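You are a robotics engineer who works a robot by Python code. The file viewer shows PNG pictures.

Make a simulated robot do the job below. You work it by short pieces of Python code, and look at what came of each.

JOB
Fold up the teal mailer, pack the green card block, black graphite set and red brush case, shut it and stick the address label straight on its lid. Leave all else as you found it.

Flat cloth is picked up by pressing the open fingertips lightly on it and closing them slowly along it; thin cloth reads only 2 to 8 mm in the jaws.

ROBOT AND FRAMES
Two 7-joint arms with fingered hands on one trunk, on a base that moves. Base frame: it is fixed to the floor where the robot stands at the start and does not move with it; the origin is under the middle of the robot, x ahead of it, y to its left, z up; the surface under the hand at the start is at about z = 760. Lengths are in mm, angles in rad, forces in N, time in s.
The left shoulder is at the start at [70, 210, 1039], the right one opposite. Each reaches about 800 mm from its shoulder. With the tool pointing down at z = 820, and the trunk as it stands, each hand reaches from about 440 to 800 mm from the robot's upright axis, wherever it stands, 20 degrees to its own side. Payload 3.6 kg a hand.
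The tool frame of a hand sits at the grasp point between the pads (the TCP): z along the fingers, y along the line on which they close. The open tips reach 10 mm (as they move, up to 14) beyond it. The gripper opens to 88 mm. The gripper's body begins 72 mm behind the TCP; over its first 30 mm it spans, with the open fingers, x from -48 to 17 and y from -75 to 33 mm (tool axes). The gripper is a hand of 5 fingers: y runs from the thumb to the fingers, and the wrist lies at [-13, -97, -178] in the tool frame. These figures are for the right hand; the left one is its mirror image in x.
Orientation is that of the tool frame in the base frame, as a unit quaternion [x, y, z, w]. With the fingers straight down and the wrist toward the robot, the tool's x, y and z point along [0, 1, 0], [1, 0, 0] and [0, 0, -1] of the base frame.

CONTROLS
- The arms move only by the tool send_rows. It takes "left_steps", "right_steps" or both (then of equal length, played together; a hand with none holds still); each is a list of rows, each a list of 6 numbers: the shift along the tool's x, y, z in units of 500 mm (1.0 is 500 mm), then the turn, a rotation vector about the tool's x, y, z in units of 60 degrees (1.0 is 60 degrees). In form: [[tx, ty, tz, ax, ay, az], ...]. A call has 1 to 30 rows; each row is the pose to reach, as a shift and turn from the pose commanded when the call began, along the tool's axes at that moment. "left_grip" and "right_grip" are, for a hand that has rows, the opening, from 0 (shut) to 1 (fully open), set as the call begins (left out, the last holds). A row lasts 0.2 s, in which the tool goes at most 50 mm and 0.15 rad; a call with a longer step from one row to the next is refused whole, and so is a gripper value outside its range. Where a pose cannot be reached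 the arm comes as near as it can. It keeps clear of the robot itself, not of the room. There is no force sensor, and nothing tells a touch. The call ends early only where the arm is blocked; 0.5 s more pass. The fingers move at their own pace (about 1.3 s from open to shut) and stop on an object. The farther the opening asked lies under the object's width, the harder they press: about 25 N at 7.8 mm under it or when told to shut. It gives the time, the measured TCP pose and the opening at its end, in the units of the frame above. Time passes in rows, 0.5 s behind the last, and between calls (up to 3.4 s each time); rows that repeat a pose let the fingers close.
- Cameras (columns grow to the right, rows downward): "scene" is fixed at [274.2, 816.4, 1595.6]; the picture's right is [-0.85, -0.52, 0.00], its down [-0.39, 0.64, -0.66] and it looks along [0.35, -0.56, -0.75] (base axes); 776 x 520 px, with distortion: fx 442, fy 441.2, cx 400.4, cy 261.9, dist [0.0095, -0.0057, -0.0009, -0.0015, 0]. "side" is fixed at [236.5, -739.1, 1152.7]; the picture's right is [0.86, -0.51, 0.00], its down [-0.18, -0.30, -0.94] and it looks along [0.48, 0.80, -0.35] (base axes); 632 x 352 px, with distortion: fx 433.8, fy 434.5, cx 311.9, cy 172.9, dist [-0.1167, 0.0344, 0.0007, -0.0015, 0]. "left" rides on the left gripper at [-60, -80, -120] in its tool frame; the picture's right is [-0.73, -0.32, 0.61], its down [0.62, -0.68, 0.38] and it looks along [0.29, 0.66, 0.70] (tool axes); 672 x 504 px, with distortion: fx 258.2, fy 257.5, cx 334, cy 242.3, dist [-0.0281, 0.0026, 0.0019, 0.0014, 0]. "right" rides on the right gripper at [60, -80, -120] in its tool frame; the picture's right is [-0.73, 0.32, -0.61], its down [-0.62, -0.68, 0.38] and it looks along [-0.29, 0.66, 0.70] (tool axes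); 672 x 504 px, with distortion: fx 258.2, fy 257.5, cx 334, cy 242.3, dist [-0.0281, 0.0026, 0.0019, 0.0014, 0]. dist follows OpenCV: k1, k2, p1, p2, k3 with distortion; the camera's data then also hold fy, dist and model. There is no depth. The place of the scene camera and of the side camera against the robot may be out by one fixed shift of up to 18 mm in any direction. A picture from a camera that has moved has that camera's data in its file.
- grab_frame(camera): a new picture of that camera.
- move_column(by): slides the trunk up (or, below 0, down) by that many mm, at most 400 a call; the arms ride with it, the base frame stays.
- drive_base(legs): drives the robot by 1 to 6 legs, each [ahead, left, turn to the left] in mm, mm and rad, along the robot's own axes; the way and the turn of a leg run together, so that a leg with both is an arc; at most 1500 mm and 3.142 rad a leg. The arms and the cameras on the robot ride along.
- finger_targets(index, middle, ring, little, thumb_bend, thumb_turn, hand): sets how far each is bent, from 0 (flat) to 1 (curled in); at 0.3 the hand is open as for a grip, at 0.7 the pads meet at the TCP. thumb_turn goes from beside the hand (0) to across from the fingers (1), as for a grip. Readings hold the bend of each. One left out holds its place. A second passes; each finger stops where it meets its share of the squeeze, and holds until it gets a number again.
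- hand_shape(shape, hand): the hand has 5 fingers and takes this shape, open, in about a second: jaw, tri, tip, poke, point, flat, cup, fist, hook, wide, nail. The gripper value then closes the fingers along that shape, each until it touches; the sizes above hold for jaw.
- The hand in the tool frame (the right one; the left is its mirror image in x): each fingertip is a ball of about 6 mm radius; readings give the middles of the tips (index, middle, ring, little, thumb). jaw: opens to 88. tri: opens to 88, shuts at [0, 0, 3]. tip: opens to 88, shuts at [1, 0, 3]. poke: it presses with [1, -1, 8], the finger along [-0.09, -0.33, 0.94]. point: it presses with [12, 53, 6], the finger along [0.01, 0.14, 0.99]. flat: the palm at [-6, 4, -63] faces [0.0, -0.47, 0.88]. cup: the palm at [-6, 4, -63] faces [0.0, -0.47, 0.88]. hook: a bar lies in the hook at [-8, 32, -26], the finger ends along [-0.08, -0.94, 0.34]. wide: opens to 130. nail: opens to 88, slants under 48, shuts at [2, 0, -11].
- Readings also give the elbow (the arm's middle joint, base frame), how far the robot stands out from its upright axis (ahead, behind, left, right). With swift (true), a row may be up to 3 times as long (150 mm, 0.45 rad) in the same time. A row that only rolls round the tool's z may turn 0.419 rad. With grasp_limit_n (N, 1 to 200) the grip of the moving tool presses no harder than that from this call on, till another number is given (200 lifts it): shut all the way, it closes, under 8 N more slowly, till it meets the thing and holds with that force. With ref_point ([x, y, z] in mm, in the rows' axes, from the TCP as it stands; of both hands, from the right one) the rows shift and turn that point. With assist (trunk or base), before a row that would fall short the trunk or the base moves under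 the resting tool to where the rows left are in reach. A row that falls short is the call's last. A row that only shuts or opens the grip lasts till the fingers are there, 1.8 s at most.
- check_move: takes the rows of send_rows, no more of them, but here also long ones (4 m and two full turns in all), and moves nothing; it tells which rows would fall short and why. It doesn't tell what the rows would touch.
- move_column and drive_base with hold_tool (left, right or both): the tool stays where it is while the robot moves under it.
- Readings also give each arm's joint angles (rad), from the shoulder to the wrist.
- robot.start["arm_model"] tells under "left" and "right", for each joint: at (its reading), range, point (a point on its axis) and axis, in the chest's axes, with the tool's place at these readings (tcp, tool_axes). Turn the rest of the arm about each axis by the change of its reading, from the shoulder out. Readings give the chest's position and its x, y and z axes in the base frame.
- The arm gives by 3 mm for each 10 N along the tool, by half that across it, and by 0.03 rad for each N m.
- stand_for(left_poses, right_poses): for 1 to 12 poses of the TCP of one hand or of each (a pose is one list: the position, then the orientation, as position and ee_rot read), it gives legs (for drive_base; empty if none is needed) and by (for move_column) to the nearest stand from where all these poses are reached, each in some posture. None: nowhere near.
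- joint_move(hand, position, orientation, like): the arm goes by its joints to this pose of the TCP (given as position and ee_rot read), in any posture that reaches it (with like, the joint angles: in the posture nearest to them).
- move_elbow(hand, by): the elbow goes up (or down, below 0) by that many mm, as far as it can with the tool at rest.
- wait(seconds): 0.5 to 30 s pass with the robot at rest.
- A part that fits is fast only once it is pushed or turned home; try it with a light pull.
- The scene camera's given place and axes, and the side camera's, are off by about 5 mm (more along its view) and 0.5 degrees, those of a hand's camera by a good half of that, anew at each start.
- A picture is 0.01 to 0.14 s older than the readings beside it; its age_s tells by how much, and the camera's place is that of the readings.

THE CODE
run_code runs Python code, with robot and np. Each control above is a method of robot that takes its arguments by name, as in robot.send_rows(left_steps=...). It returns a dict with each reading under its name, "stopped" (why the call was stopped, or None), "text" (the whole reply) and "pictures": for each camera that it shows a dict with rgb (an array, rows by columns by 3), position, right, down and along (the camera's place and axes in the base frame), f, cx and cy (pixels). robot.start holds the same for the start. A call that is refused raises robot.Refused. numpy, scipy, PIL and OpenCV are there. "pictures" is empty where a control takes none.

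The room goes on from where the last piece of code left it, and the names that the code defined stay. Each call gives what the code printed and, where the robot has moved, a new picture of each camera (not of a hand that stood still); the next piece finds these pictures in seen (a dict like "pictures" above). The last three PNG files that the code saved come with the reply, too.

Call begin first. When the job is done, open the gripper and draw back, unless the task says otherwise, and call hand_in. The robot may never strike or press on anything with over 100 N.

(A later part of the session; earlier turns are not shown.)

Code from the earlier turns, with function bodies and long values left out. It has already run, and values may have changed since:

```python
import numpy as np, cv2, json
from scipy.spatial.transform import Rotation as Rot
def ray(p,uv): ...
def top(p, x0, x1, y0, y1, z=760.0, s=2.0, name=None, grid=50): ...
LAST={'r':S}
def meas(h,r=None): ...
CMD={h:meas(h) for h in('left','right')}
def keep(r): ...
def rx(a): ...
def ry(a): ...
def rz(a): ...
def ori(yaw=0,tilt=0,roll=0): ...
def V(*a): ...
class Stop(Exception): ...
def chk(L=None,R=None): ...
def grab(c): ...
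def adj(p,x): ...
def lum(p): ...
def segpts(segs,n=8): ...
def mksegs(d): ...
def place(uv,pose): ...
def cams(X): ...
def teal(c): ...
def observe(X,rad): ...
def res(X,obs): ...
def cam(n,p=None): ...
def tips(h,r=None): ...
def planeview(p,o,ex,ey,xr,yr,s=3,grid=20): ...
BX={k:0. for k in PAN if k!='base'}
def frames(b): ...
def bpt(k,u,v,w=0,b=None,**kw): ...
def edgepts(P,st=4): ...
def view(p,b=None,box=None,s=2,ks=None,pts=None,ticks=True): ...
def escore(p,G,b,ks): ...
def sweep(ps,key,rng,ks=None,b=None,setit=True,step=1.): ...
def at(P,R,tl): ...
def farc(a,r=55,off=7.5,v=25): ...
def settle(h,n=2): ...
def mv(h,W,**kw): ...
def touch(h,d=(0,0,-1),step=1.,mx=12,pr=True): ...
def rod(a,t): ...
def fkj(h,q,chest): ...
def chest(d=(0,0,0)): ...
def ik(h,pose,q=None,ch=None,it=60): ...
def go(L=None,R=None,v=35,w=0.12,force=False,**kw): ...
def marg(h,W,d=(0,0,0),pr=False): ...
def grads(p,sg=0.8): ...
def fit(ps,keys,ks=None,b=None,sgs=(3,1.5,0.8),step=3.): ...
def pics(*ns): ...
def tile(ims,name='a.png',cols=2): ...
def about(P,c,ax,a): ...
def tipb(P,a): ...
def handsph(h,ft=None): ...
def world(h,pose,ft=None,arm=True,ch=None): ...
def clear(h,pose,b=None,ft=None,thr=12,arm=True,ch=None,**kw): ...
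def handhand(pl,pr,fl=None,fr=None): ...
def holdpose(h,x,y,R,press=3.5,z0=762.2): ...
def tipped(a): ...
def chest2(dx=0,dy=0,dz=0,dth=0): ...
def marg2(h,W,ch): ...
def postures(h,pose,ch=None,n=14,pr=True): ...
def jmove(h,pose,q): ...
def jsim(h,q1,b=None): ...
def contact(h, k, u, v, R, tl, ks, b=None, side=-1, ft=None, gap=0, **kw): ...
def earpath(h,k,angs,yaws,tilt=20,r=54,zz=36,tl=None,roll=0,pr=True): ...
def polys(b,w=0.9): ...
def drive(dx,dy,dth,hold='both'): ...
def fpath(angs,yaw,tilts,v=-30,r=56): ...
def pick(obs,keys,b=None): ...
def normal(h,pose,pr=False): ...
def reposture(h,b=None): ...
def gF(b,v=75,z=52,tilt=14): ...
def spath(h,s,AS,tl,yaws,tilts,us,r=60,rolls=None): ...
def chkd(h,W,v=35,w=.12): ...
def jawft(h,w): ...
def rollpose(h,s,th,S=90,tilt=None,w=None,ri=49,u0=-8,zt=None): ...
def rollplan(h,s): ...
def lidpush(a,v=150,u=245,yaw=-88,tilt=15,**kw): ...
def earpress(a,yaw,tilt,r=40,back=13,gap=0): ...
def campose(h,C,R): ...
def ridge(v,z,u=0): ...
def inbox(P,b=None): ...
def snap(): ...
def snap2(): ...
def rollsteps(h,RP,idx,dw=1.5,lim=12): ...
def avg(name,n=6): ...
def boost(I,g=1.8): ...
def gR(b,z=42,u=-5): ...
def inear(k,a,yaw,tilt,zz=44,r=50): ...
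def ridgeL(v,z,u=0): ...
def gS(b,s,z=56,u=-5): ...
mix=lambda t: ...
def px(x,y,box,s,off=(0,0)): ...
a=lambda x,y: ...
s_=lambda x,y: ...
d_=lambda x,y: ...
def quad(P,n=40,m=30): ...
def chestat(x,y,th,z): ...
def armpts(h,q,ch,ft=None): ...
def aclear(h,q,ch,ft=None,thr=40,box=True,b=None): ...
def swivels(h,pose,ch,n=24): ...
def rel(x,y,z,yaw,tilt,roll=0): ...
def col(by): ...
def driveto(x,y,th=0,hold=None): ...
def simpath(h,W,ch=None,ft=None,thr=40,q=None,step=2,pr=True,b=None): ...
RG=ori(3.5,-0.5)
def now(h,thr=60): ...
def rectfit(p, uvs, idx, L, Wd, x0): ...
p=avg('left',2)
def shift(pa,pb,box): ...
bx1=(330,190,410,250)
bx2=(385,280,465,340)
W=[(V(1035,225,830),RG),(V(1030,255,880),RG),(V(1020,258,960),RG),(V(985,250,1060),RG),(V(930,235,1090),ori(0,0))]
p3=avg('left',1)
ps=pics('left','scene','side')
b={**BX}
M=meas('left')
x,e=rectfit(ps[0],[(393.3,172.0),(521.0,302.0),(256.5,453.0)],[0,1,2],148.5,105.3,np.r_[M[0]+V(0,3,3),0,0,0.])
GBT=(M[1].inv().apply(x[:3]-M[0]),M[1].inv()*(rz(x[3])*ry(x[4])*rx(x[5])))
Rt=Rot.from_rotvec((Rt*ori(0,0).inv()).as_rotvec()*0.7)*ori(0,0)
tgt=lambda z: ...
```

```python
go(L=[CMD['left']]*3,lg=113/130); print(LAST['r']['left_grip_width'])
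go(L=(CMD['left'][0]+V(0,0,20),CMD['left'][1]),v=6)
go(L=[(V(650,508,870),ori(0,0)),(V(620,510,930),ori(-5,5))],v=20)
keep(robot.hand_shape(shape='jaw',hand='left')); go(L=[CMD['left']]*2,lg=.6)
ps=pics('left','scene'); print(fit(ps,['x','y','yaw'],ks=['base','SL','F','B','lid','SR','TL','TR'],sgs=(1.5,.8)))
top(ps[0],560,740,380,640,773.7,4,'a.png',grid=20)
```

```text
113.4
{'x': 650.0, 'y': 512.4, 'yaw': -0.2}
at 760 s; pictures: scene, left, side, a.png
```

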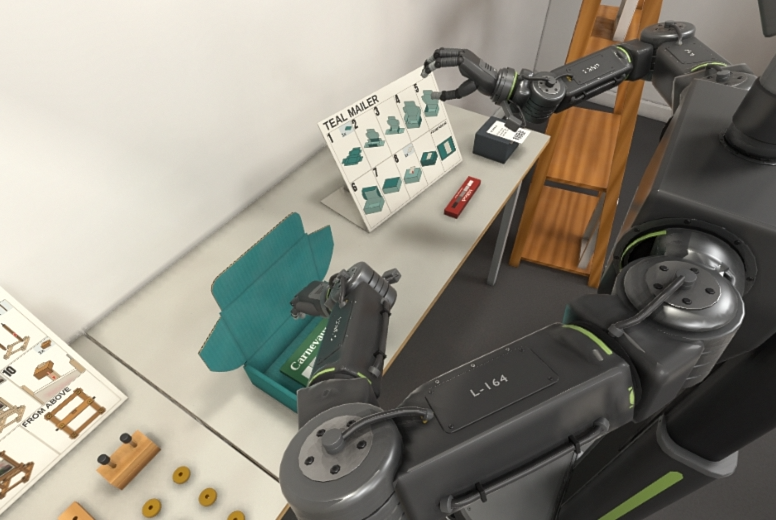

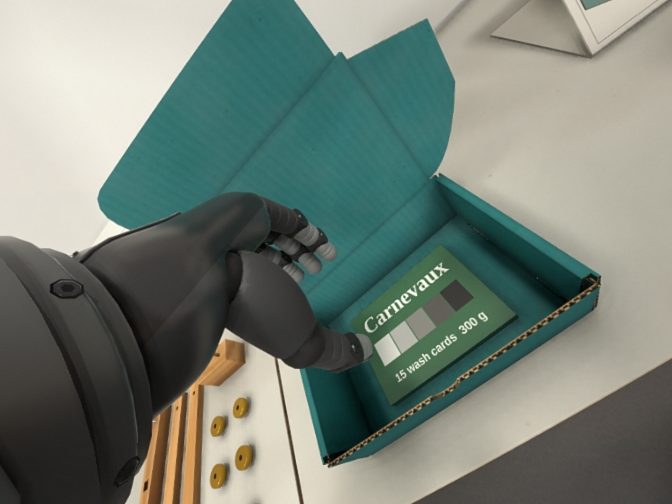

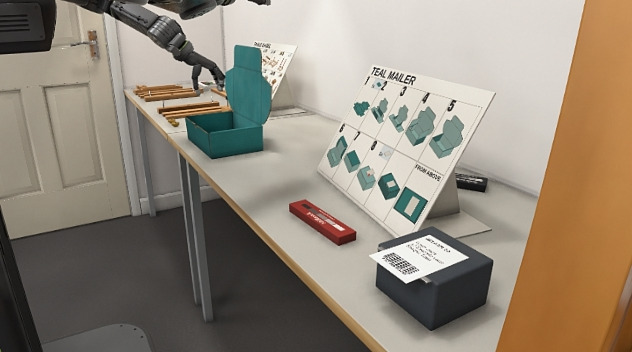

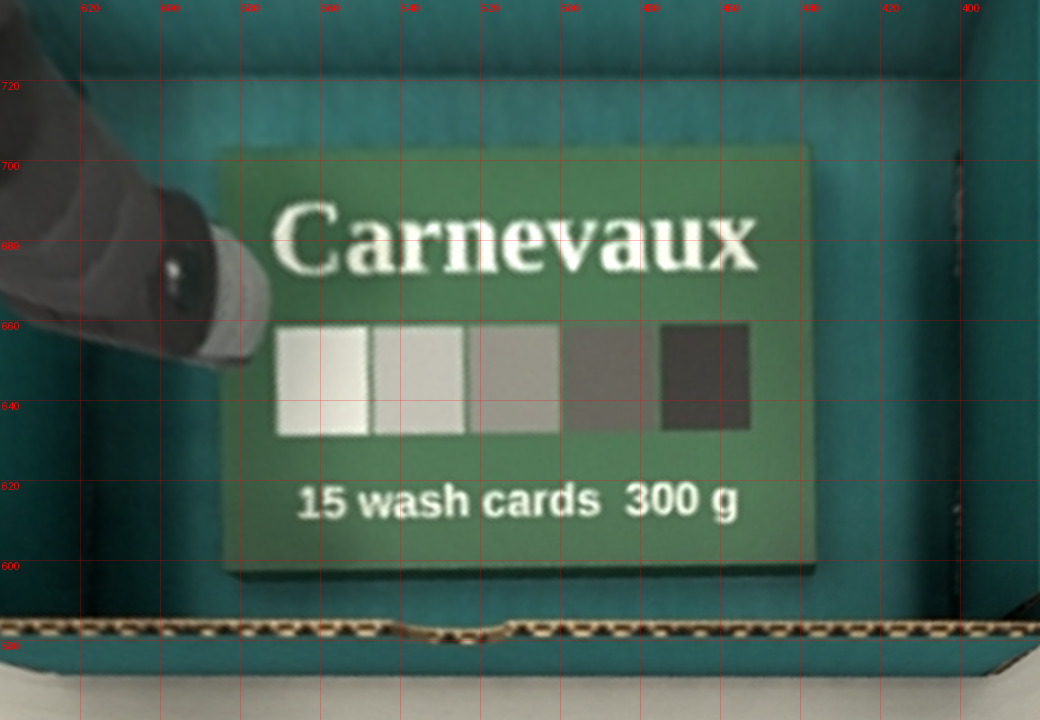

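```python
ftR=jawft('right',70)
def best(h,pose,ch,ft,seeds,box=False):
    out=[]
    for q0 in seeds:
        m,q,ps=ik(h,pose,q0,ch,it=70)
        if m>0.1:
            c=aclear(h,q,ch,ft,200,box=box); out.append((min(v[1] for k,v in c.items() if k!='wall'),round(m,2),q.round(2),ps[3].round(),c))
    return sorted(out,key=lambda o:-o[0])
seeds=[[1.0,.6,-1.7,1.2,1.0,-.5,.8],[1.2,.8,-2.2,1.2,1.5,-.3,.5],[.8,1.,-1.7,1.2,0,-.5,1.2],[1.0,1.2,-2.0,1.2,2,0,0]]
res=[]
for X,Y,th,z in itertools.product((440,),(-60,20),(35,50,65),(1300,1390)) if 'itertools' in globals() else __import__('itertools').product((440,),(-60,20),(35,50,65),(1300,1390)):
    for tl,ro in ((0,0),(-6,0)):
        o=best('right',(V(1031,-100,772),ori(33,tl,ro)),chestat(X,Y,th,z),ftR,seeds)
        if o: print((X,Y,th,z,tl,ro),o[0])
```

```text
(440, -60, 35, 1300, 0, 0) (2, np.float64(1.01), array([ 0.68,  1.05, -1.55,  1.43,  0.15, -0.41,  1.44]), array([ 853., -335., 1163.]), {'card': ('fore', 2), 'struts': ('fore', 39), 'wall': ('little', 34)})
(440, -60, 35, 1300, -6, 0) (17, np.float64(0.87), array([ 0.83,  1.03, -1.7 ,  1.4 ,  0.47, -0.41,  1.23]), array([ 866., -321., 1174.]), {'card': ('fore', 17), 'struts': ('fore', 56), 'wall': ('little', 33)})
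(440, -60, 35, 1390, 0, 0) (5, np.float64(0.3), array([ 0.81,  0.74, -2.06,  0.96,  2.56,  0.28, -0.61]), array([ 861., -250., 1213.]), {'card': ('fore', 5), 'struts': ('fore', 45), 'wall': ('little', 34)})
(440, -60, 35, 1390, -6, 0) (21, np.float64(0.2), array([ 0.96,  0.66, -2.35,  0.92,  2.66,  0.21, -0.48]), array([ 875., -220., 1227.]), {'card': ('fore', 21), 'struts': ('fore', 65), 'wall': ('little', 33)})
(440, -60, 50, 1300, 0, 0) (25, np.float64(0.16), array([ 0.89,  1.28, -2.08,  1.54,  2.7 ,  0.47, -0.75]), array([ 914., -269., 1220.]), {'card': ('fore', 25), 'struts': ('fore', 57), 'wall': ('little', 34)})
(440, -60, 50, 1300, -6, 0) (31, np.float64(0.99), array([ 0.53,  1.31, -1.56,  1.52,  0.05, -0.36,  1.77]), array([ 901., -288., 1209.]), {'card': ('fore', 31), 'struts': ('fore', 67), 'wall': ('little', 33)})
(440, -60, 50, 1390, 0, 0) (16, np.float64(0.47), array([ 0.52,  1.01, -1.78,  1.1 ,  2.4 ,  0.39, -0.46]), array([ 888., -234., 1225.]), {'card': ('fore', 16), 'struts': ('fore', 52), 'wall': ('little', 34)})
(440, -60, 50, 1390, -6, 0) (31, np.float64(0.33), array([ 0.7 ,  0.99, -2.03,  1.09,  2.53,  0.3 , -0.45]), array([ 902., -213., 1237.]), {'card': ('fore', 31), 'struts': ('fore', 72), 'wall': ('little', 33)})
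(440, -60, 65, 1300, 0, 0) (29, np.float64(0.47), array([ 0.35,  1.46, -1.79,  1.56,  2.39,  0.6 , -0.28]), array([ 939., -201., 1240.]), {'card': ('fore', 29), 'struts': ('wrist', 58), 'wall': ('little', 34)})
(440, -60, 65, 1300, -6, 0) (40, np.float64(0.37), array([ 0.45,  1.48, -1.84,  1.55,  2.49,  0.44, -0.37]), array([ 941., -199., 1246.]), {'card': ('fore', 40), 'struts': ('wrist', 78), 'wall': ('little', 33)})
(440, -60, 65, 1390, 0, 0) (21, np.float64(0.63), array([ 0.19,  1.14, -1.68,  1.12,  2.23,  0.55, -0.07]), array([ 912., -176., 1239.]), {'card': ('fore', 21), 'struts': ('wrist', 58), 'wall': ('little', 34)})
(440, -60, 65, 1390, -6, 0) (33, np.float64(0.61), array([ 0.27,  1.16, -1.73,  1.12,  2.26,  0.41, -0.07]), array([ 918., -170., 1246.]), {'card': ('fore', 33), 'struts': ('wrist', 78), 'wall': ('little', 33)})
(440, 20, 35, 1300, 0, 0) (9, np.float64(0.25), array([ 1.06,  1.13, -2.2 ,  1.42,  2.61,  0.31, -0.78]), array([ 871., -262., 1212.]), {'card': ('fore', 9), 'struts': ('fore', 46), 'wall': ('little', 34)})
(440, 20, 35, 1300, -6, 0) (11, np.float64(0.9), array([ 0.73,  1.18, -1.67,  1.4 ,  0.44, -0.26,  1.21]), array([ 850., -282., 1191.]), {'card': ('fore', 11), 'struts': ('fore', 53), 'wall': ('little', 33)})
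(440, 20, 35, 1390, 0, 0) (-4, np.float64(0.82), array([ 0.6 ,  0.89, -1.74,  0.94,  2.02,  0.2 , -0.31]), array([ 839., -227., 1210.]), {'card': ('fore', -4), 'struts': ('fore', 40), 'wall': ('little', 34)})
(440, 20, 35, 1390, -6, 0) (13, np.float64(0.61), array([ 0.74,  0.86, -1.95,  0.92,  2.19,  0.11, -0.34]), array([ 854., -210., 1221.]), {'card': ('fore', 13), 'struts': ('fore', 60), 'wall': ('little', 33)})
(440, 20, 50, 1300, 0, 0) (18, np.float64(0.57), array([ 0.53,  1.4 , -1.79,  1.49,  2.29,  0.41, -0.43]), array([ 894., -228., 1228.]), {'card': ('fore', 18), 'struts': ('fore', 54), 'wall': ('little', 34)})
(440, 20, 50, 1300, -6, 0) (31, np.float64(0.37), array([ 0.72,  1.4 , -1.96,  1.47,  2.49,  0.28, -0.59]), array([ 901., -221., 1234.]), {'card': ('fore', 31), 'struts': ('fore', 72), 'wall': ('little', 33)})
(440, 20, 50, 1390, 0, 0) (10, np.float64(0.87), array([ 0.35,  1.08, -1.7 ,  1.03,  1.95,  0.4 , -0.04]), array([ 876., -188., 1230.]), {'card': ('fore', 10), 'struts': ('fore', 52), 'wall': ('little', 34)})
(440, 20, 50, 1390, -6, 0) (23, np.float64(0.85), array([ 0.4 ,  1.09, -1.72,  1.03,  1.97,  0.26, -0.05]), array([ 883., -183., 1236.]), {'card': ('fore', 23), 'struts': ('fore', 70), 'wall': ('little', 33)})
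(440, 20, 65, 1300, 0, 0) (25, np.float64(0.72), array([ 0.13,  1.47, -1.77,  1.45,  2.09,  0.69,  0.07]), array([ 934., -133., 1240.]), {'card': ('fore', 25), 'struts': ('wrist', 58), 'wall': ('little', 34)})
(440, 20, 65, 1300, -6, 0) (36, np.float64(0.78), array([ 0.2 ,  1.5 , -1.78,  1.45,  2.07,  0.53,  0.09]), array([ 936., -132., 1249.]), {'card': ('fore', 36), 'struts': ('wrist', 78), 'wall': ('little', 33)})
(440, 20, 65, 1390, 0, 0) (14, np.float64(0.77), array([ 0.03,  1.13, -1.68,  0.99,  1.97,  0.64,  0.26]), array([ 900., -119., 1233.]), {'card': ('fore', 14), 'struts': ('wrist', 58), 'wall': ('little', 34)})
(440, 20, 65, 1390, -6, 0) (28, np.float64(0.86), array([ 0.08,  1.16, -1.71,  1.  ,  1.9 ,  0.5 ,  0.33]), array([ 907., -114., 1242.]), {'card': ('fore', 28), 'struts': ('wrist', 78), 'wall': ('little', 33)})
at 760 s; pictures: none, as the robot has not moved
```

```python
go(L=[(V(620,505,1020),ori(-8,20)),rel(540,210,-130,-10,30)])
col(1300-chest()[0][2])
driveto(150,-20); driveto(290,-40,65)
ps=pics('scene','side')
```

```text
chest [116.7, 289.1, 1301.5] None
drive [144.7, -7.1, -0.005] None {'left': array([  34., -301.,   -2.]), 'right': array([  30., -302.,    0.])}
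stands out: [585.0, 267.0, 557.0, 557.0]
drive [286.6, -42.9, 1.137] None {'left': array([-362.,  342.,    2.]), 'right': array([ -4., 544.,  -1.])}
stands out: [585.0, 267.0, 554.0, 560.0]
at 769 s; pictures: scene, right, left, side
```

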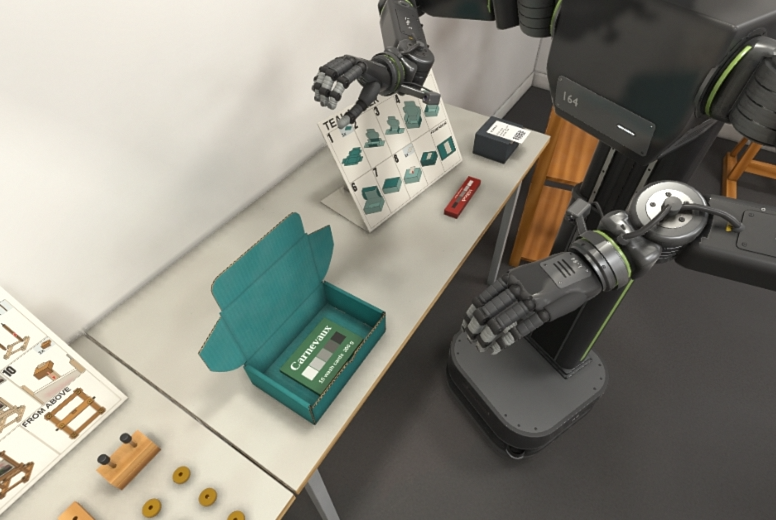

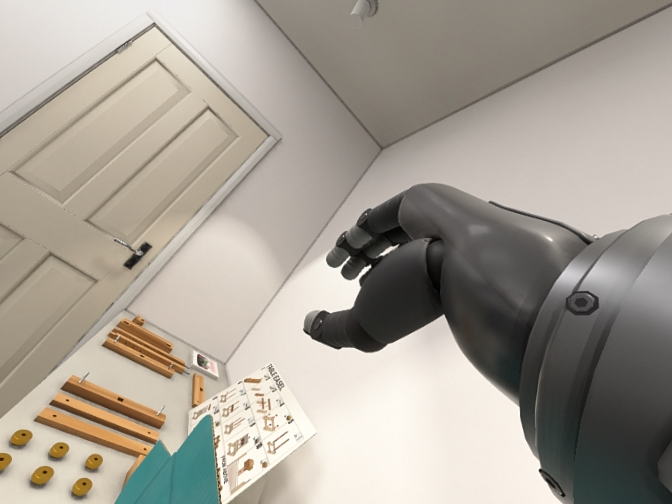

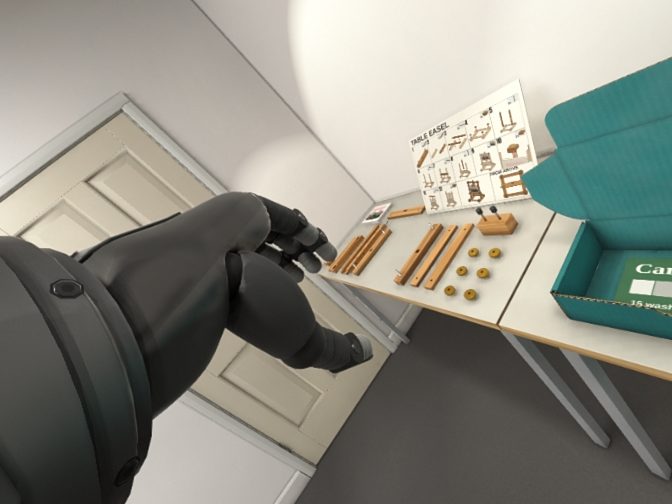

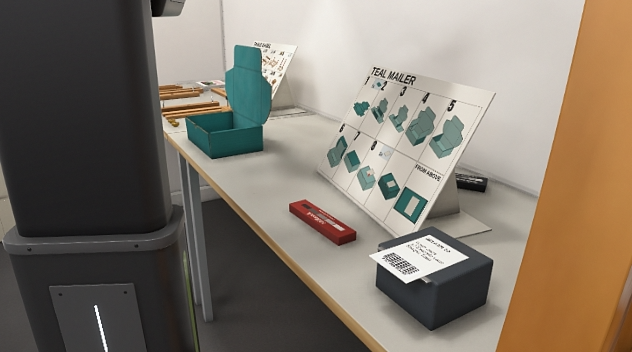

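```python
pD=ps[1]; d=ray(pD,(186,214)); print(d)
C=pD['position']
dd=d if np.ndim(d)==1 else d[1]
for y in (-160,-110,-60): print((C+dd*(y-C[1])/dd[1]).round())
```

```text
[ 0.20406896  0.88351078 -0.42162134]
[ 360. -160.  874.]
[ 371. -110.  850.]
[383. -60. 826.]
at 769 s; pictures: none, as the robot has not moved
```

```python
for X,Y,th,z in [(400,-43,65,1300),(400,-70,65,1300),(400,-43,65,1250),(400,-70,65,1250),(400,-70,65,1200),(400,-70,75,1250)]:
    o=best('right',(V(1031,-100,772),ori(33,-6,0)),chestat(X,Y,th,z),ftR,seeds)
    for oo in o[:2]: print((X,Y,th,z),oo)
```

```text
(400, -43, 65, 1300) (29, np.float64(0.63), array([ 0.41,  1.46, -1.79,  1.38,  2.23,  0.33, -0.09]), array([ 900., -181., 1241.]), {'card': ('fore', 29), 'struts': ('fore', 75), 'wall': ('little', 33)})
(400, -43, 65, 1300) (22, np.float64(0.46), array([-0.69,  1.37, -0.48,  1.38, -0.64, -0.2 ,  2.54]), array([ 878., -221., 1228.]), {'card': ('fore', 22), 'struts': ('fore', 66), 'wall': ('little', 33)})
(400, -70, 65, 1300) (31, np.float64(0.43), array([ 0.53,  1.44, -1.86,  1.4 ,  2.43,  0.32, -0.3 ]), array([ 903., -201., 1239.]), {'card': ('fore', 31), 'struts': ('fore', 74), 'wall': ('little', 33)})
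(400, -70, 65, 1300) (27, np.float64(0.47), array([-0.24,  1.43, -0.96,  1.4 , -0.53, -0.25,  2.53]), array([ 891., -225., 1231.]), {'card': ('fore', 27), 'struts': ('fore', 69), 'wall': ('little', 33)})
(400, -43, 65, 1250) (29, np.float64(0.2), array([ 0.74,  1.63, -2.03,  1.56, -0.73, -0.28,  2.8 ]), array([ 896., -205., 1237.]), {'card': ('fore', 29), 'struts': ('fore', 72), 'wall': ('little', 33)})
(400, -43, 65, 1250) (29, np.float64(0.21), array([ 0.77,  1.63, -2.05,  1.56, -0.73, -0.28,  2.79]), array([ 896., -206., 1236.]), {'card': ('fore', 29), 'struts': ('fore', 71), 'wall': ('little', 33)})
(400, -70, 65, 1250) (31, np.float64(0.43), array([ 0.46,  1.61, -1.7 ,  1.58, -0.49, -0.29,  2.57]), array([ 899., -224., 1233.]), {'card': ('fore', 31), 'struts': ('fore', 71), 'wall': ('little', 33)})
(400, -70, 65, 1250) (31, np.float64(0.21), array([ 0.44,  1.61, -1.68,  1.58,  2.65,  0.29, -0.57]), array([ 900., -224., 1233.]), {'card': ('fore', 31), 'struts': ('fore', 71), 'wall': ('little', 33)})
(400, -70, 65, 1200) (32, np.float64(0.36), array([-0.32,  1.8 , -1.01,  1.73,  2.5 ,  0.34, -0.28]), array([ 907., -200., 1240.]), {'card': ('fore', 32), 'struts': ('fore', 75), 'wall': ('little', 33)})
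(400, -70, 65, 1200) (26, np.float64(0.78), array([ 0.64,  1.77, -1.78,  1.73, -0.15, -0.25,  2.18]), array([ 887., -249., 1222.]), {'card': ('fore', 26), 'struts': ('fore', 66), 'wall': ('little', 33)})
(400, -70, 75, 1250) (32, np.float64(0.68), array([ 0.34,  1.66, -1.88,  1.56,  2.18,  0.46,  0.11]), array([ 916., -147., 1246.]), {'card': ('fore', 32), 'struts': ('wrist', 78), 'wall': ('little', 33)})
at 769 s; pictures: none, as the robot has not moved
```

```python
driveto(398,-68,65)
GS=V(1031,-100,772); RGS=ori(33,-6)
DW=[(V(1036,-98,1090),ori(33,-12)),(V(1040,-98,980),ori(33,-14)),(V(1038,-98,900),ori(33,-14)),(V(1034,-99,840),ori(33,-10)),(V(1031,-100,805),RGS),(GS,RGS)]
for q0 in ([0.53,1.44,-1.86,1.4,2.43,0.32,-0.3],[0.46,1.45,-1.7,1.4,-0.49,-0.29,2.57]):
    q=q0
    for p_ in DW[::-1]:
        m,q,ps_=ik('right',p_,q,it=40); print(p_[0],round(m,2),q.round(2),ps_[3].round(),aclear('right',q,chest(),ftR,60))
    print(jsim('right',q))
```

```text
drive [401.7, -68.4, 1.132] None {'left': array([114., -26.,  -1.]), 'right': array([112., -26.,  -0.])}
stands out: [585.0, 267.0, 555.0, 559.0]
[1031. -100.  772.] 0.45 [ 0.47  1.45 -1.8   1.4   2.41  0.32 -0.28] [ 904. -199. 1240.] {'card': ('fore', 31), 'wall': ('little', 33)}
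[1031. -100.  805.] 0.32 [ 0.46  1.55 -1.74  1.53  2.54  0.3  -0.45] [ 903. -213. 1270.] {'card': ('fore', 39), 'wall': ('little', 33)}
[1034.  -99.  840.] 0.29 [-0.58  1.71 -0.73  1.61  2.57  0.24 -0.36] [ 912. -194. 1311.] {'card': ('cam', 50), 'wall': ('little', 29)}
[1038.  -98.  900.] 0.6 [-0.48  1.94 -0.88  1.72  2.26  0.15  0.09] [ 912. -165. 1373.] {'card': ('cam', 47), 'wall': ('little', 23)}
[1040.  -98.  980.] 0.46 [-0.07  2.11 -1.14  1.86  2.02 -0.01  0.29] [ 881. -192. 1436.] {'wall': ('little', 21)}
[1036.  -98. 1090.] 0.27 [ 0.58  2.29 -1.28  1.98  1.83 -0.46  0.33] [ 807. -282. 1458.] {'wall': ('little', 26)}
({'thumb:CARD': 20, 'index:CARD': 46, 'middle:CARD': 59}, array([ 776.,  -98., 1024.]), array([1036.,  333., 1245.]))
[1031. -100.  772.] 0.32 [-0.05  1.44 -1.21  1.4  -0.64 -0.28  2.68] [ 897. -214. 1235.] {'card': ('fore', 29), 'wall': ('little', 33)}
[1031. -100.  805.] 0.33 [-0.09  1.55 -1.18  1.53 -0.59 -0.3   2.67] [ 902. -216. 1269.] {'card': ('fore', 39), 'wall': ('little', 33)}
[1034.  -99.  840.] 0.61 [ 0.03  1.67 -1.26  1.61 -0.27 -0.2   2.39] [ 904. -216. 1304.] {'card': ('cam', 50), 'wall': ('little', 29)}
[1038.  -98.  900.] 0.7 [-0.13  1.86 -1.09  1.72  0.14 -0.09  2.08] [ 903. -201. 1364.] {'card': ('cam', 47), 'wall': ('little', 23)}
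[1040.  -98.  980.] 0.45 [-0.08  2.11 -1.14  1.86  0.23  0.    2.08] [ 881. -190. 1436.] {'wall': ('little', 21)}
[1036.  -98. 1090.] 0.13 [ 0.02  2.44 -1.19  1.98  0.19  0.17  2.21] [ 823. -180. 1518.] {'wall': ('little', 26)}
({'thumb:CARD': 1, 'index:CARD': 18, 'middle:CARD': 32, 'ring:CARD': 44}, array([ 776.,  -98., 1014.]), array([1036.,  333., 1245.]))
at 771 s; pictures: scene, right, left, side
```

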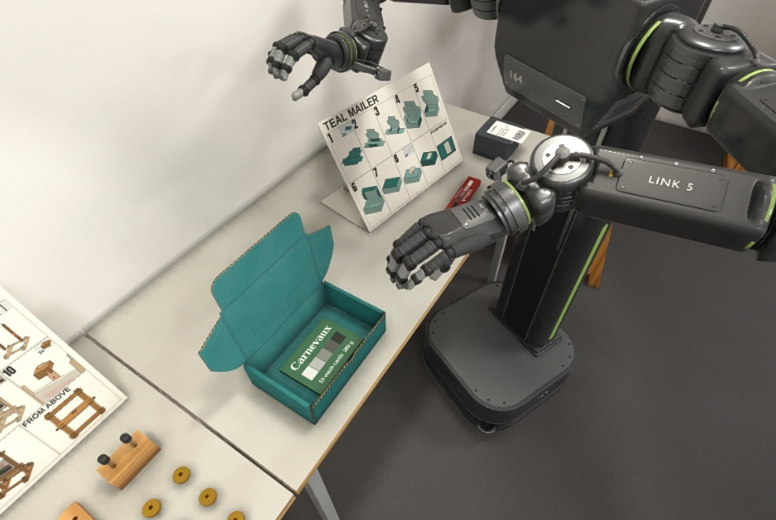

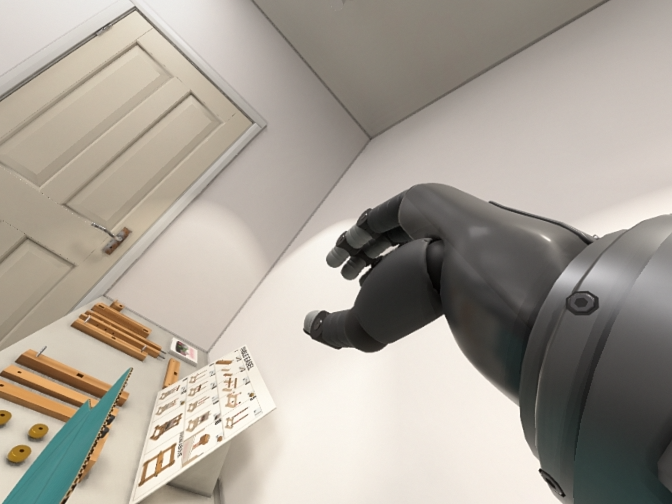

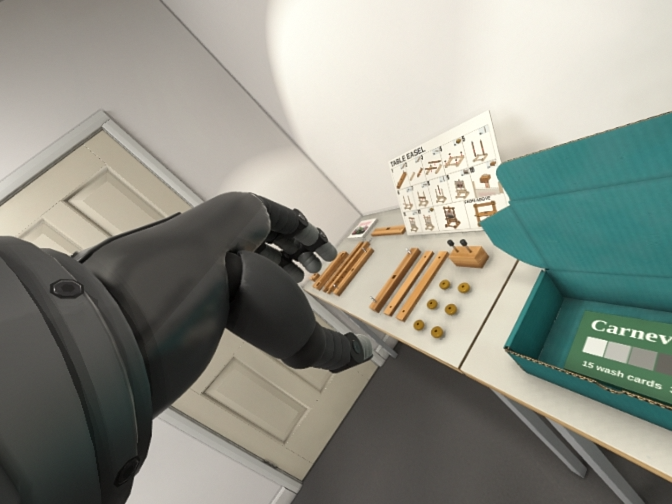

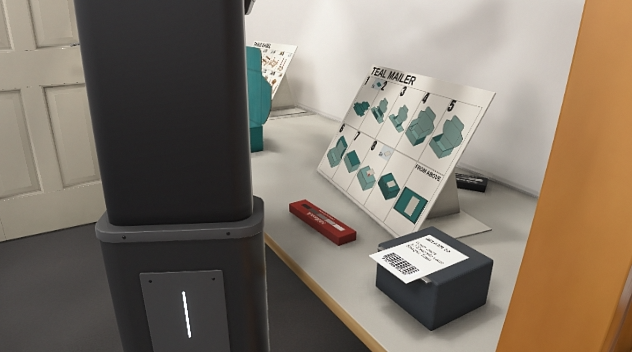

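```python
col(1392-chest()[0][2])
PT=(V(1025,-90,1150),ori(33,-8))
W=[(V(900,150,1290),ori(60,35)),(V(990,-20,1220),ori(42,8)),PT]
simpath('right',W,thr=80,ft=ftR); print(chkd('right',W))
```

```text
chest [403.6, -65.0, 1390.9] None
min margin -0.1 {'wall': ('little', 39, [1025.0, -90.0, 1150.0])} end q [ 0.77  2.24 -1.44  2.07  1.42 -0.45  0.64] elb [ 807. -306. 1515.]
right hand would fall short: row 3, 4, 5, 6, 7, 8, 9, 10, 11, 12, 13, 14, 15, 16 (row 3: joint 4 at its end (1 is at the shoulder); short by 26.0 mm and 0.07 rad; another posture of the arm reaches the last pose; with assist the robot looks for a place from which the rows are in reach)
at 773 s; pictures: scene, right, left, side
```

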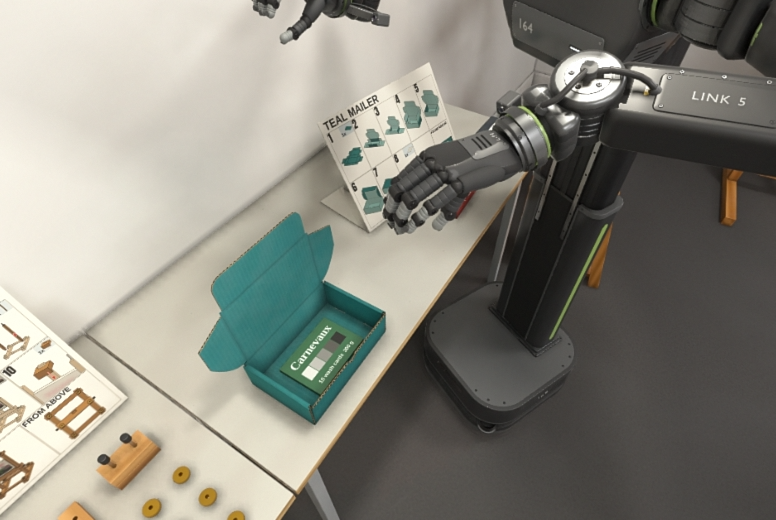

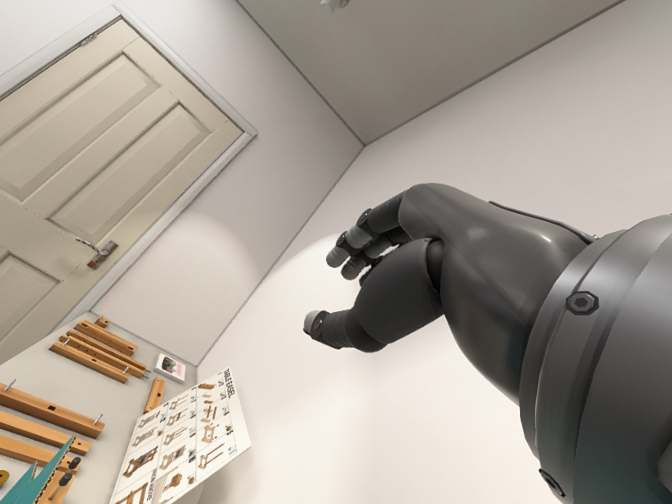

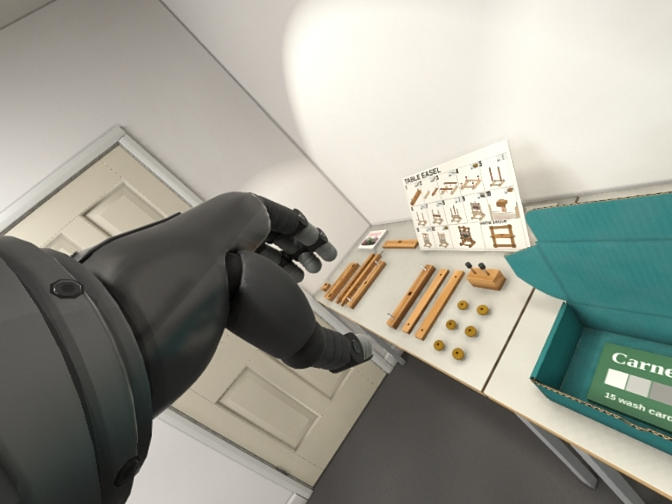

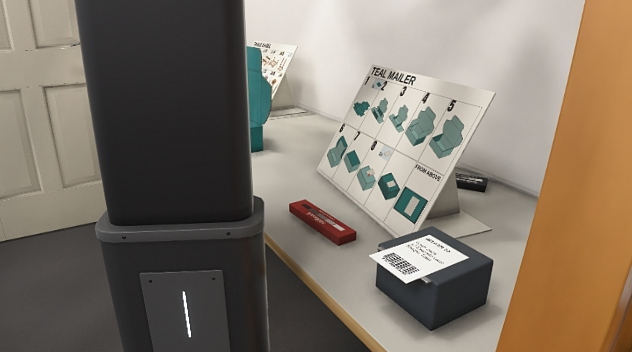

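```python
PT=(V(1030,-92,1110),ori(33,-8))
W=[(V(920,270,1240),ori(62,32)),(V(1010,100,1160),ori(42,6)),PT]
simpath('right',W,thr=80,ft=ftR); print(chkd('right',W))
```

```text
min margin 0.14 {'wall': ('little', 34, [1030.0, -92.0, 1110.0])} end q [ 0.79  2.15 -1.54  2.01  1.24 -0.39  0.77] elb [ 826. -300. 1493.]
every row is in reach
at 773 s; pictures: scene, side
```

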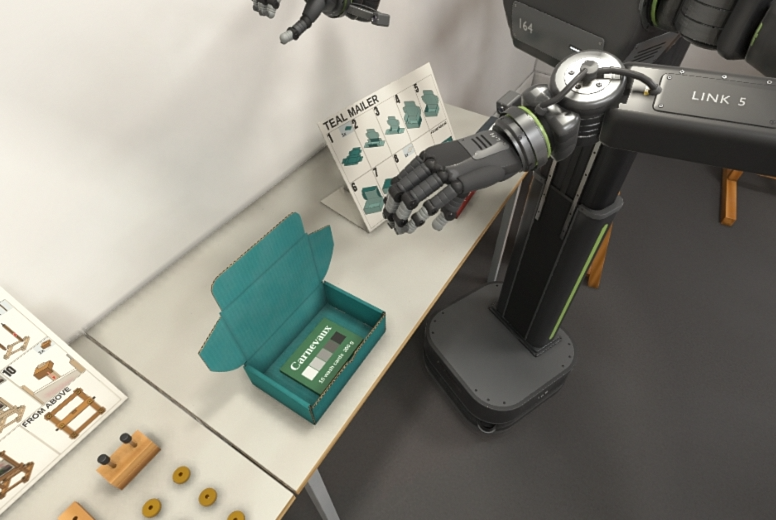

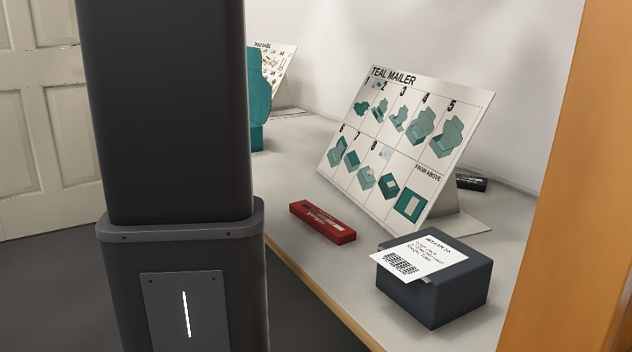

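```python
go(R=W,v=30,rg=72/88,lim=12); print(now('right'),LAST['r']['right_joint angles'])
for p_ in [(V(1037,-98,1020),ori(33,-12)),(V(1038,-98,950),ori(33,-13))]:
    go(R=p_,v=18); c=now('right'); print(c,LAST['r']['right_joint angles'])
    if any(v[1]<25 for k,v in c[0].items() if k!='wall'): break
settle('right',1); p=avg('right',2); top(p,940,1130,-200,0,779,5,'a.png',grid=10)
```

```text
({'wall': ('little', 35)}, [816.0, -320.0, 1467.0]) [1.021, 2.155, -1.641, 2.012, 1.255, -0.518, 0.67]
({'wall': ('little', 29)}, [857.0, -290.0, 1432.0]) [1.005, 1.946, -1.847, 1.819, 1.141, -0.37, 0.78]
({'wall': ('little', 28)}, [886.0, -255.0, 1393.0]) [1.103, 1.752, -2.11, 1.646, 0.846, -0.236, 1.117]
at 782 s; pictures: scene, right, side, a.png
```

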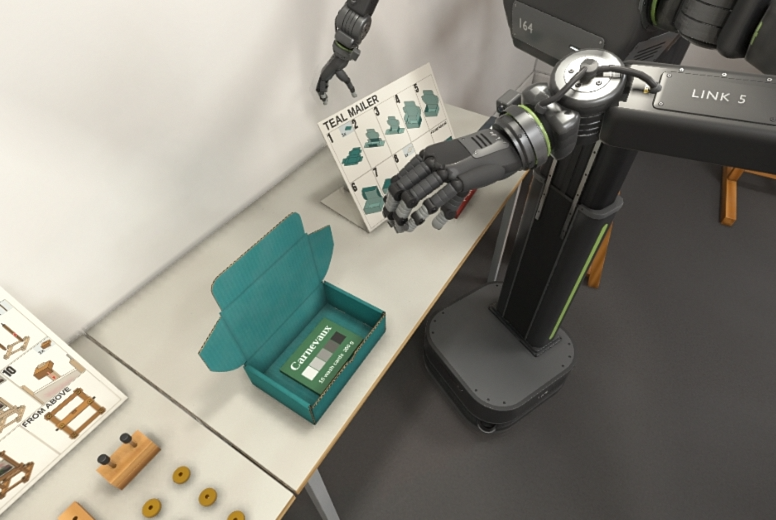

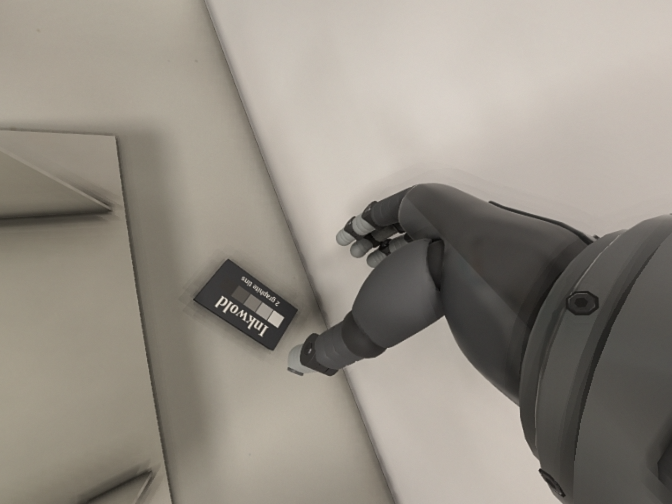

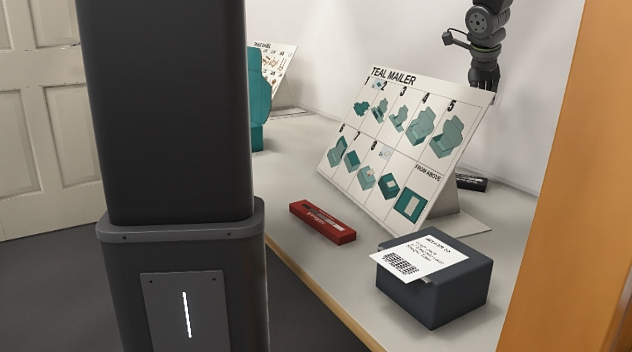

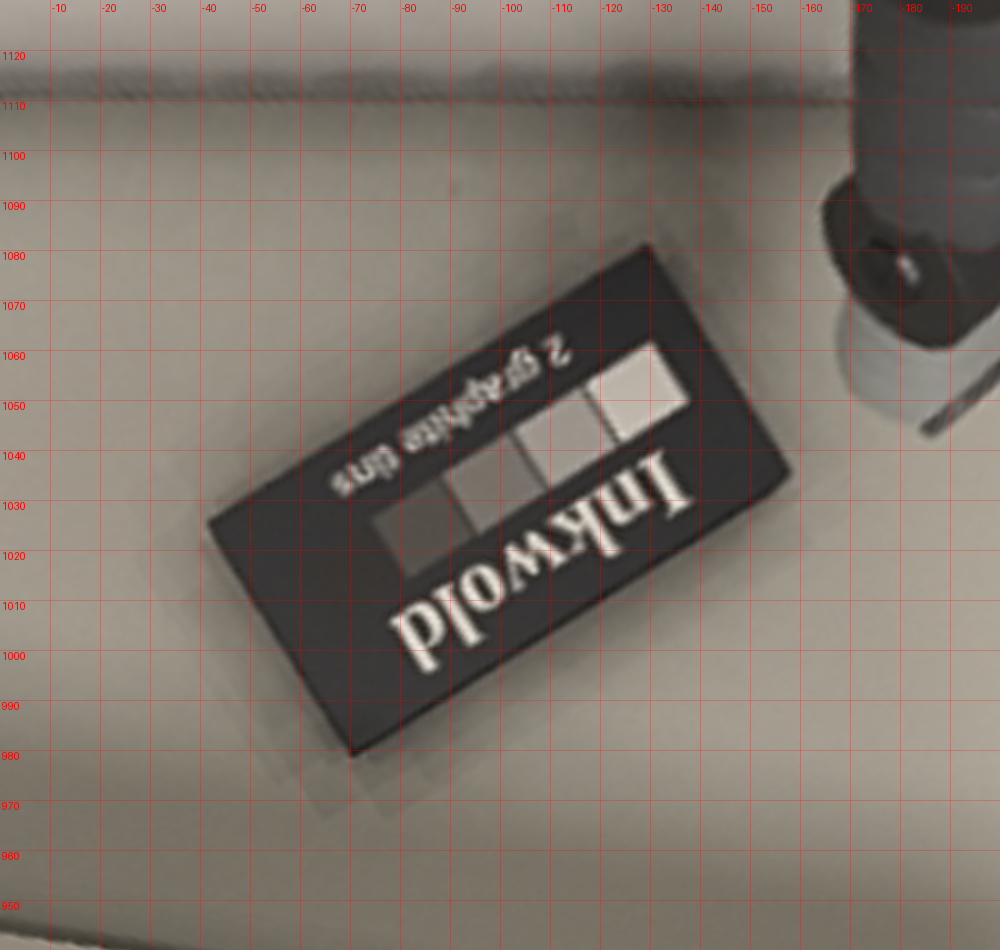

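```python
go(R=[(V(1036,-99,905),ori(32.5,-10)),(V(1032.5,-100,875),ori(32.5,-6))],v=15); print(now('right'),LAST['r']['right_joint angles'])
q=LAST['r']['right_joint angles']
for dz in (-40,-85,-103): print(dz,aclear('right',q,chest((0,0,dz)),None,60))
r=keep(robot.move_elbow(hand='right',by=20.)); q=LAST['r']['right_joint angles']; print(now('right'),q,(meas('right')[0]-CMD['right'][0]).round(1))
for dz in (-40,-85,-103): print(dz,aclear('right',q,chest((0,0,dz)),None,60))
```

```text
({'card': ('cam', 31), 'wall': ('little', 31)}, [913.0, -188.0, 1350.0]) [1.148, 1.449, -2.55, 1.457, -0.775, -0.375, 2.993]
-40 {'card': ('cam', 49), 'wall': ('little', 31)}
-85 {'card': ('fore', 39), 'wall': ('little', 31)}
-103 {'card': ('fore', 36), 'wall': ('little', 31)}
({'card': ('cam', 30), 'wall': ('little', 31)}, [913.0, -188.0, 1350.0]) [1.148, 1.447, -2.55, 1.457, -0.77, -0.375, 2.988] [ 1.7 -0.4  1.2]
-40 {'card': ('cam', 49), 'wall': ('little', 31)}
-85 {'card': ('fore', 38), 'wall': ('little', 31)}
-103 {'card': ('fore', 35), 'wall': ('little', 31)}
at 784 s; pictures: scene, right, side
```

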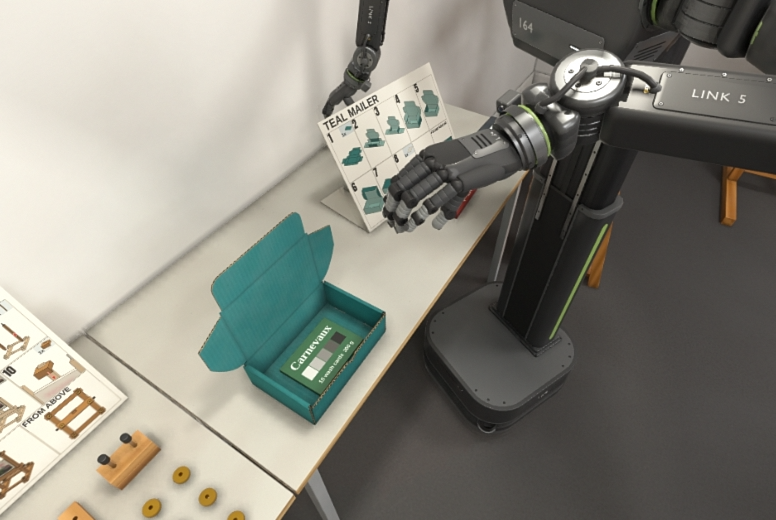

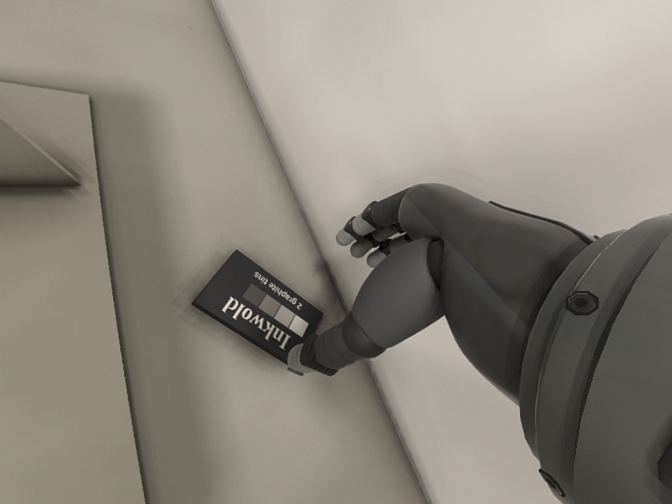

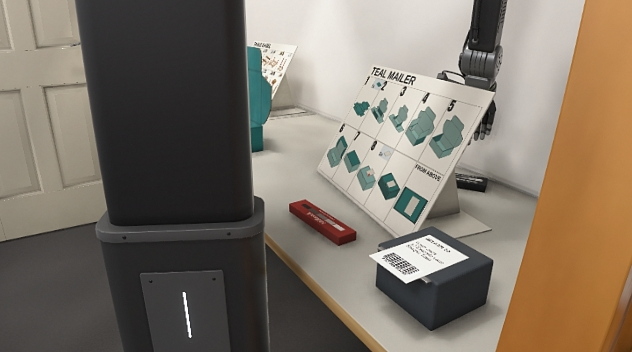

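```python
go(R=(V(1030,-99.8,872),ori(32.5,-4.5)),v=5); settle('right',1); print(meas('right')[0],now('right'))
print(aclear('right',LAST['r']['right_joint angles'],chest((0,0,-99)),None,60))
col(-72); print(meas('right')[0],now('right'),tips('right').round(1).tolist())
p=avg('right',2); top(p,940,1130,-200,0,779,4,'a.png',grid=10)
```

```text
[1029.9 -100.2  873.6] ({'card': ('cam', 26), 'wall': ('little', 35)}, [912.0, -185.0, 1345.0])
{'card': ('fore', 30), 'wall': ('little', 35)}
chest [403.5, -66.8, 1323.1] None
[1031.5 -101.2  800.5] ({'card': ('fore', 36), 'wall': ('little', 36)}, [913.0, -189.0, 1271.0]) [[1063.4, -74.9, 794.7], [1071.2, -86.7, 794.3], [1079.2, -97.7, 796.4], [1085.5, -109.2, 808.5], [994.9, -124.7, 800.3]]
at 787 s; pictures: scene, right, left, side, a.png
```

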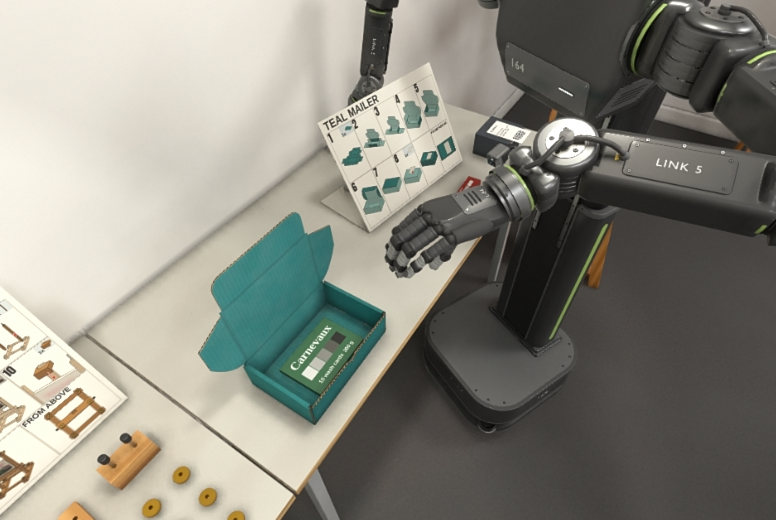

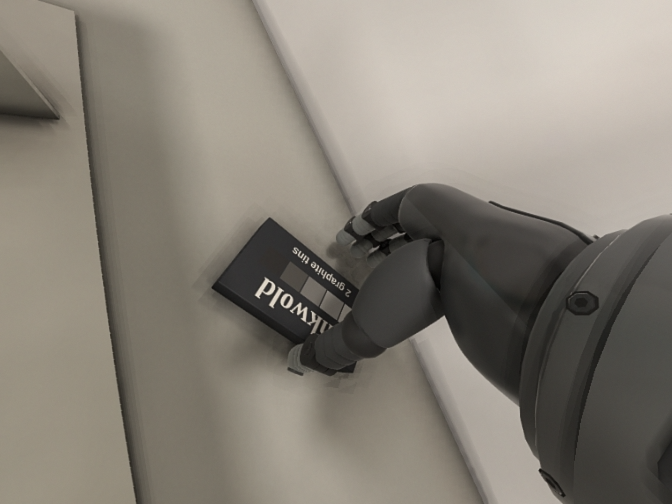

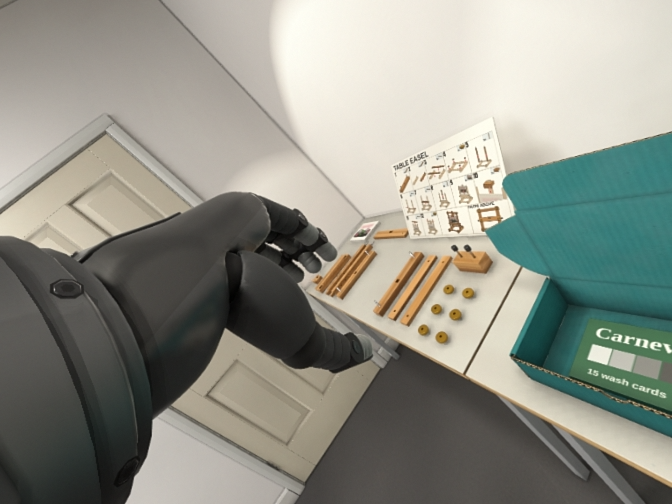

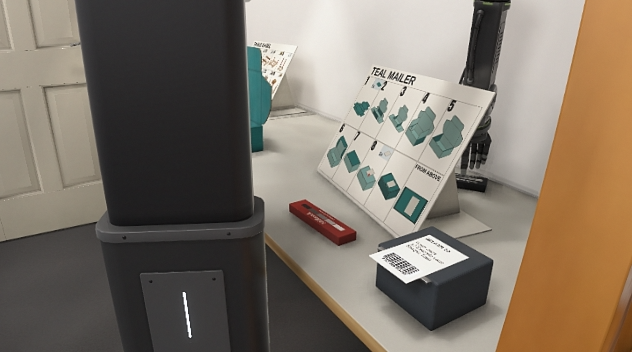

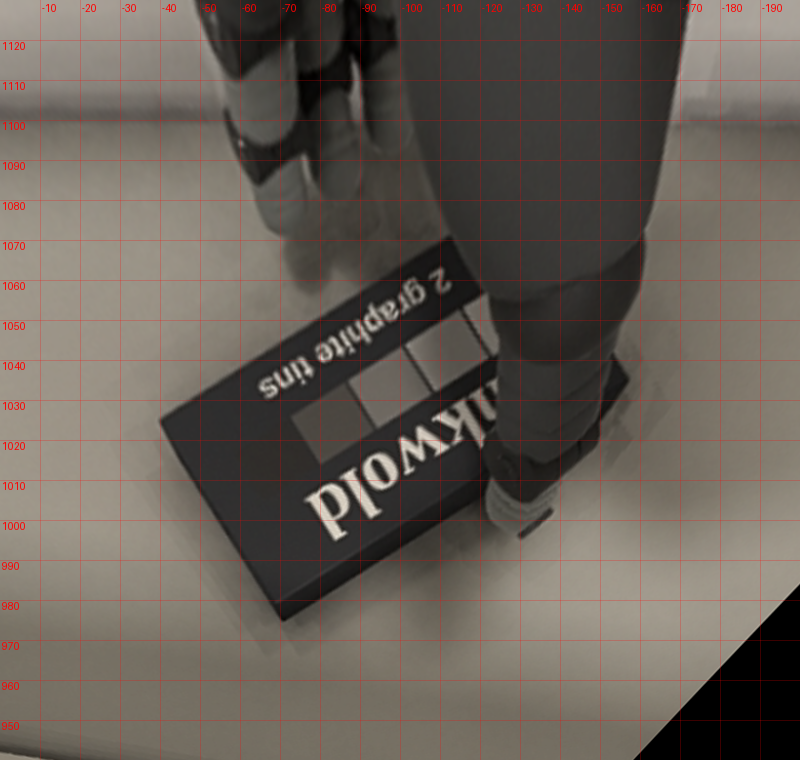

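```python
col(-27); print(meas('right')[0],now('right'),tips('right').round(1).tolist())
r=keep(robot.send_rows(right_steps=[[0]*6]*5,right_grip=0.35,grasp_limit_n=12)); print(r['right_grip_width'],r['right_bend'],tips('right').round(1).tolist())
col(25); print(LAST['r']['right_grip_width']); pg=avg('right',2)
```

```text
chest [404.7, -67.1, 1293.5] None
[1032.9  -99.7  774.4] ({'card': ('fore', 31), 'wall': ('little', 33)}, [913.0, -186.0, 1245.0]) [[1064.8, -73.4, 768.6], [1072.6, -85.2, 768.2], [1080.6, -96.2, 770.3], [1086.9, -107.7, 782.4], [996.3, -123.2, 774.2]]
48.8 [0.48, 0.48, 0.48, 0.53, 0.48, 1.0] [[1055.3, -78.8, 769.7], [1063.8, -92.0, 769.0], [1070.3, -102.8, 771.5], [1075.9, -115.1, 781.7], [1004.2, -117.3, 774.1]]
chest [404.7, -65.4, 1318.7] None
48.8
at 791 s; pictures: scene, right, left, side
```

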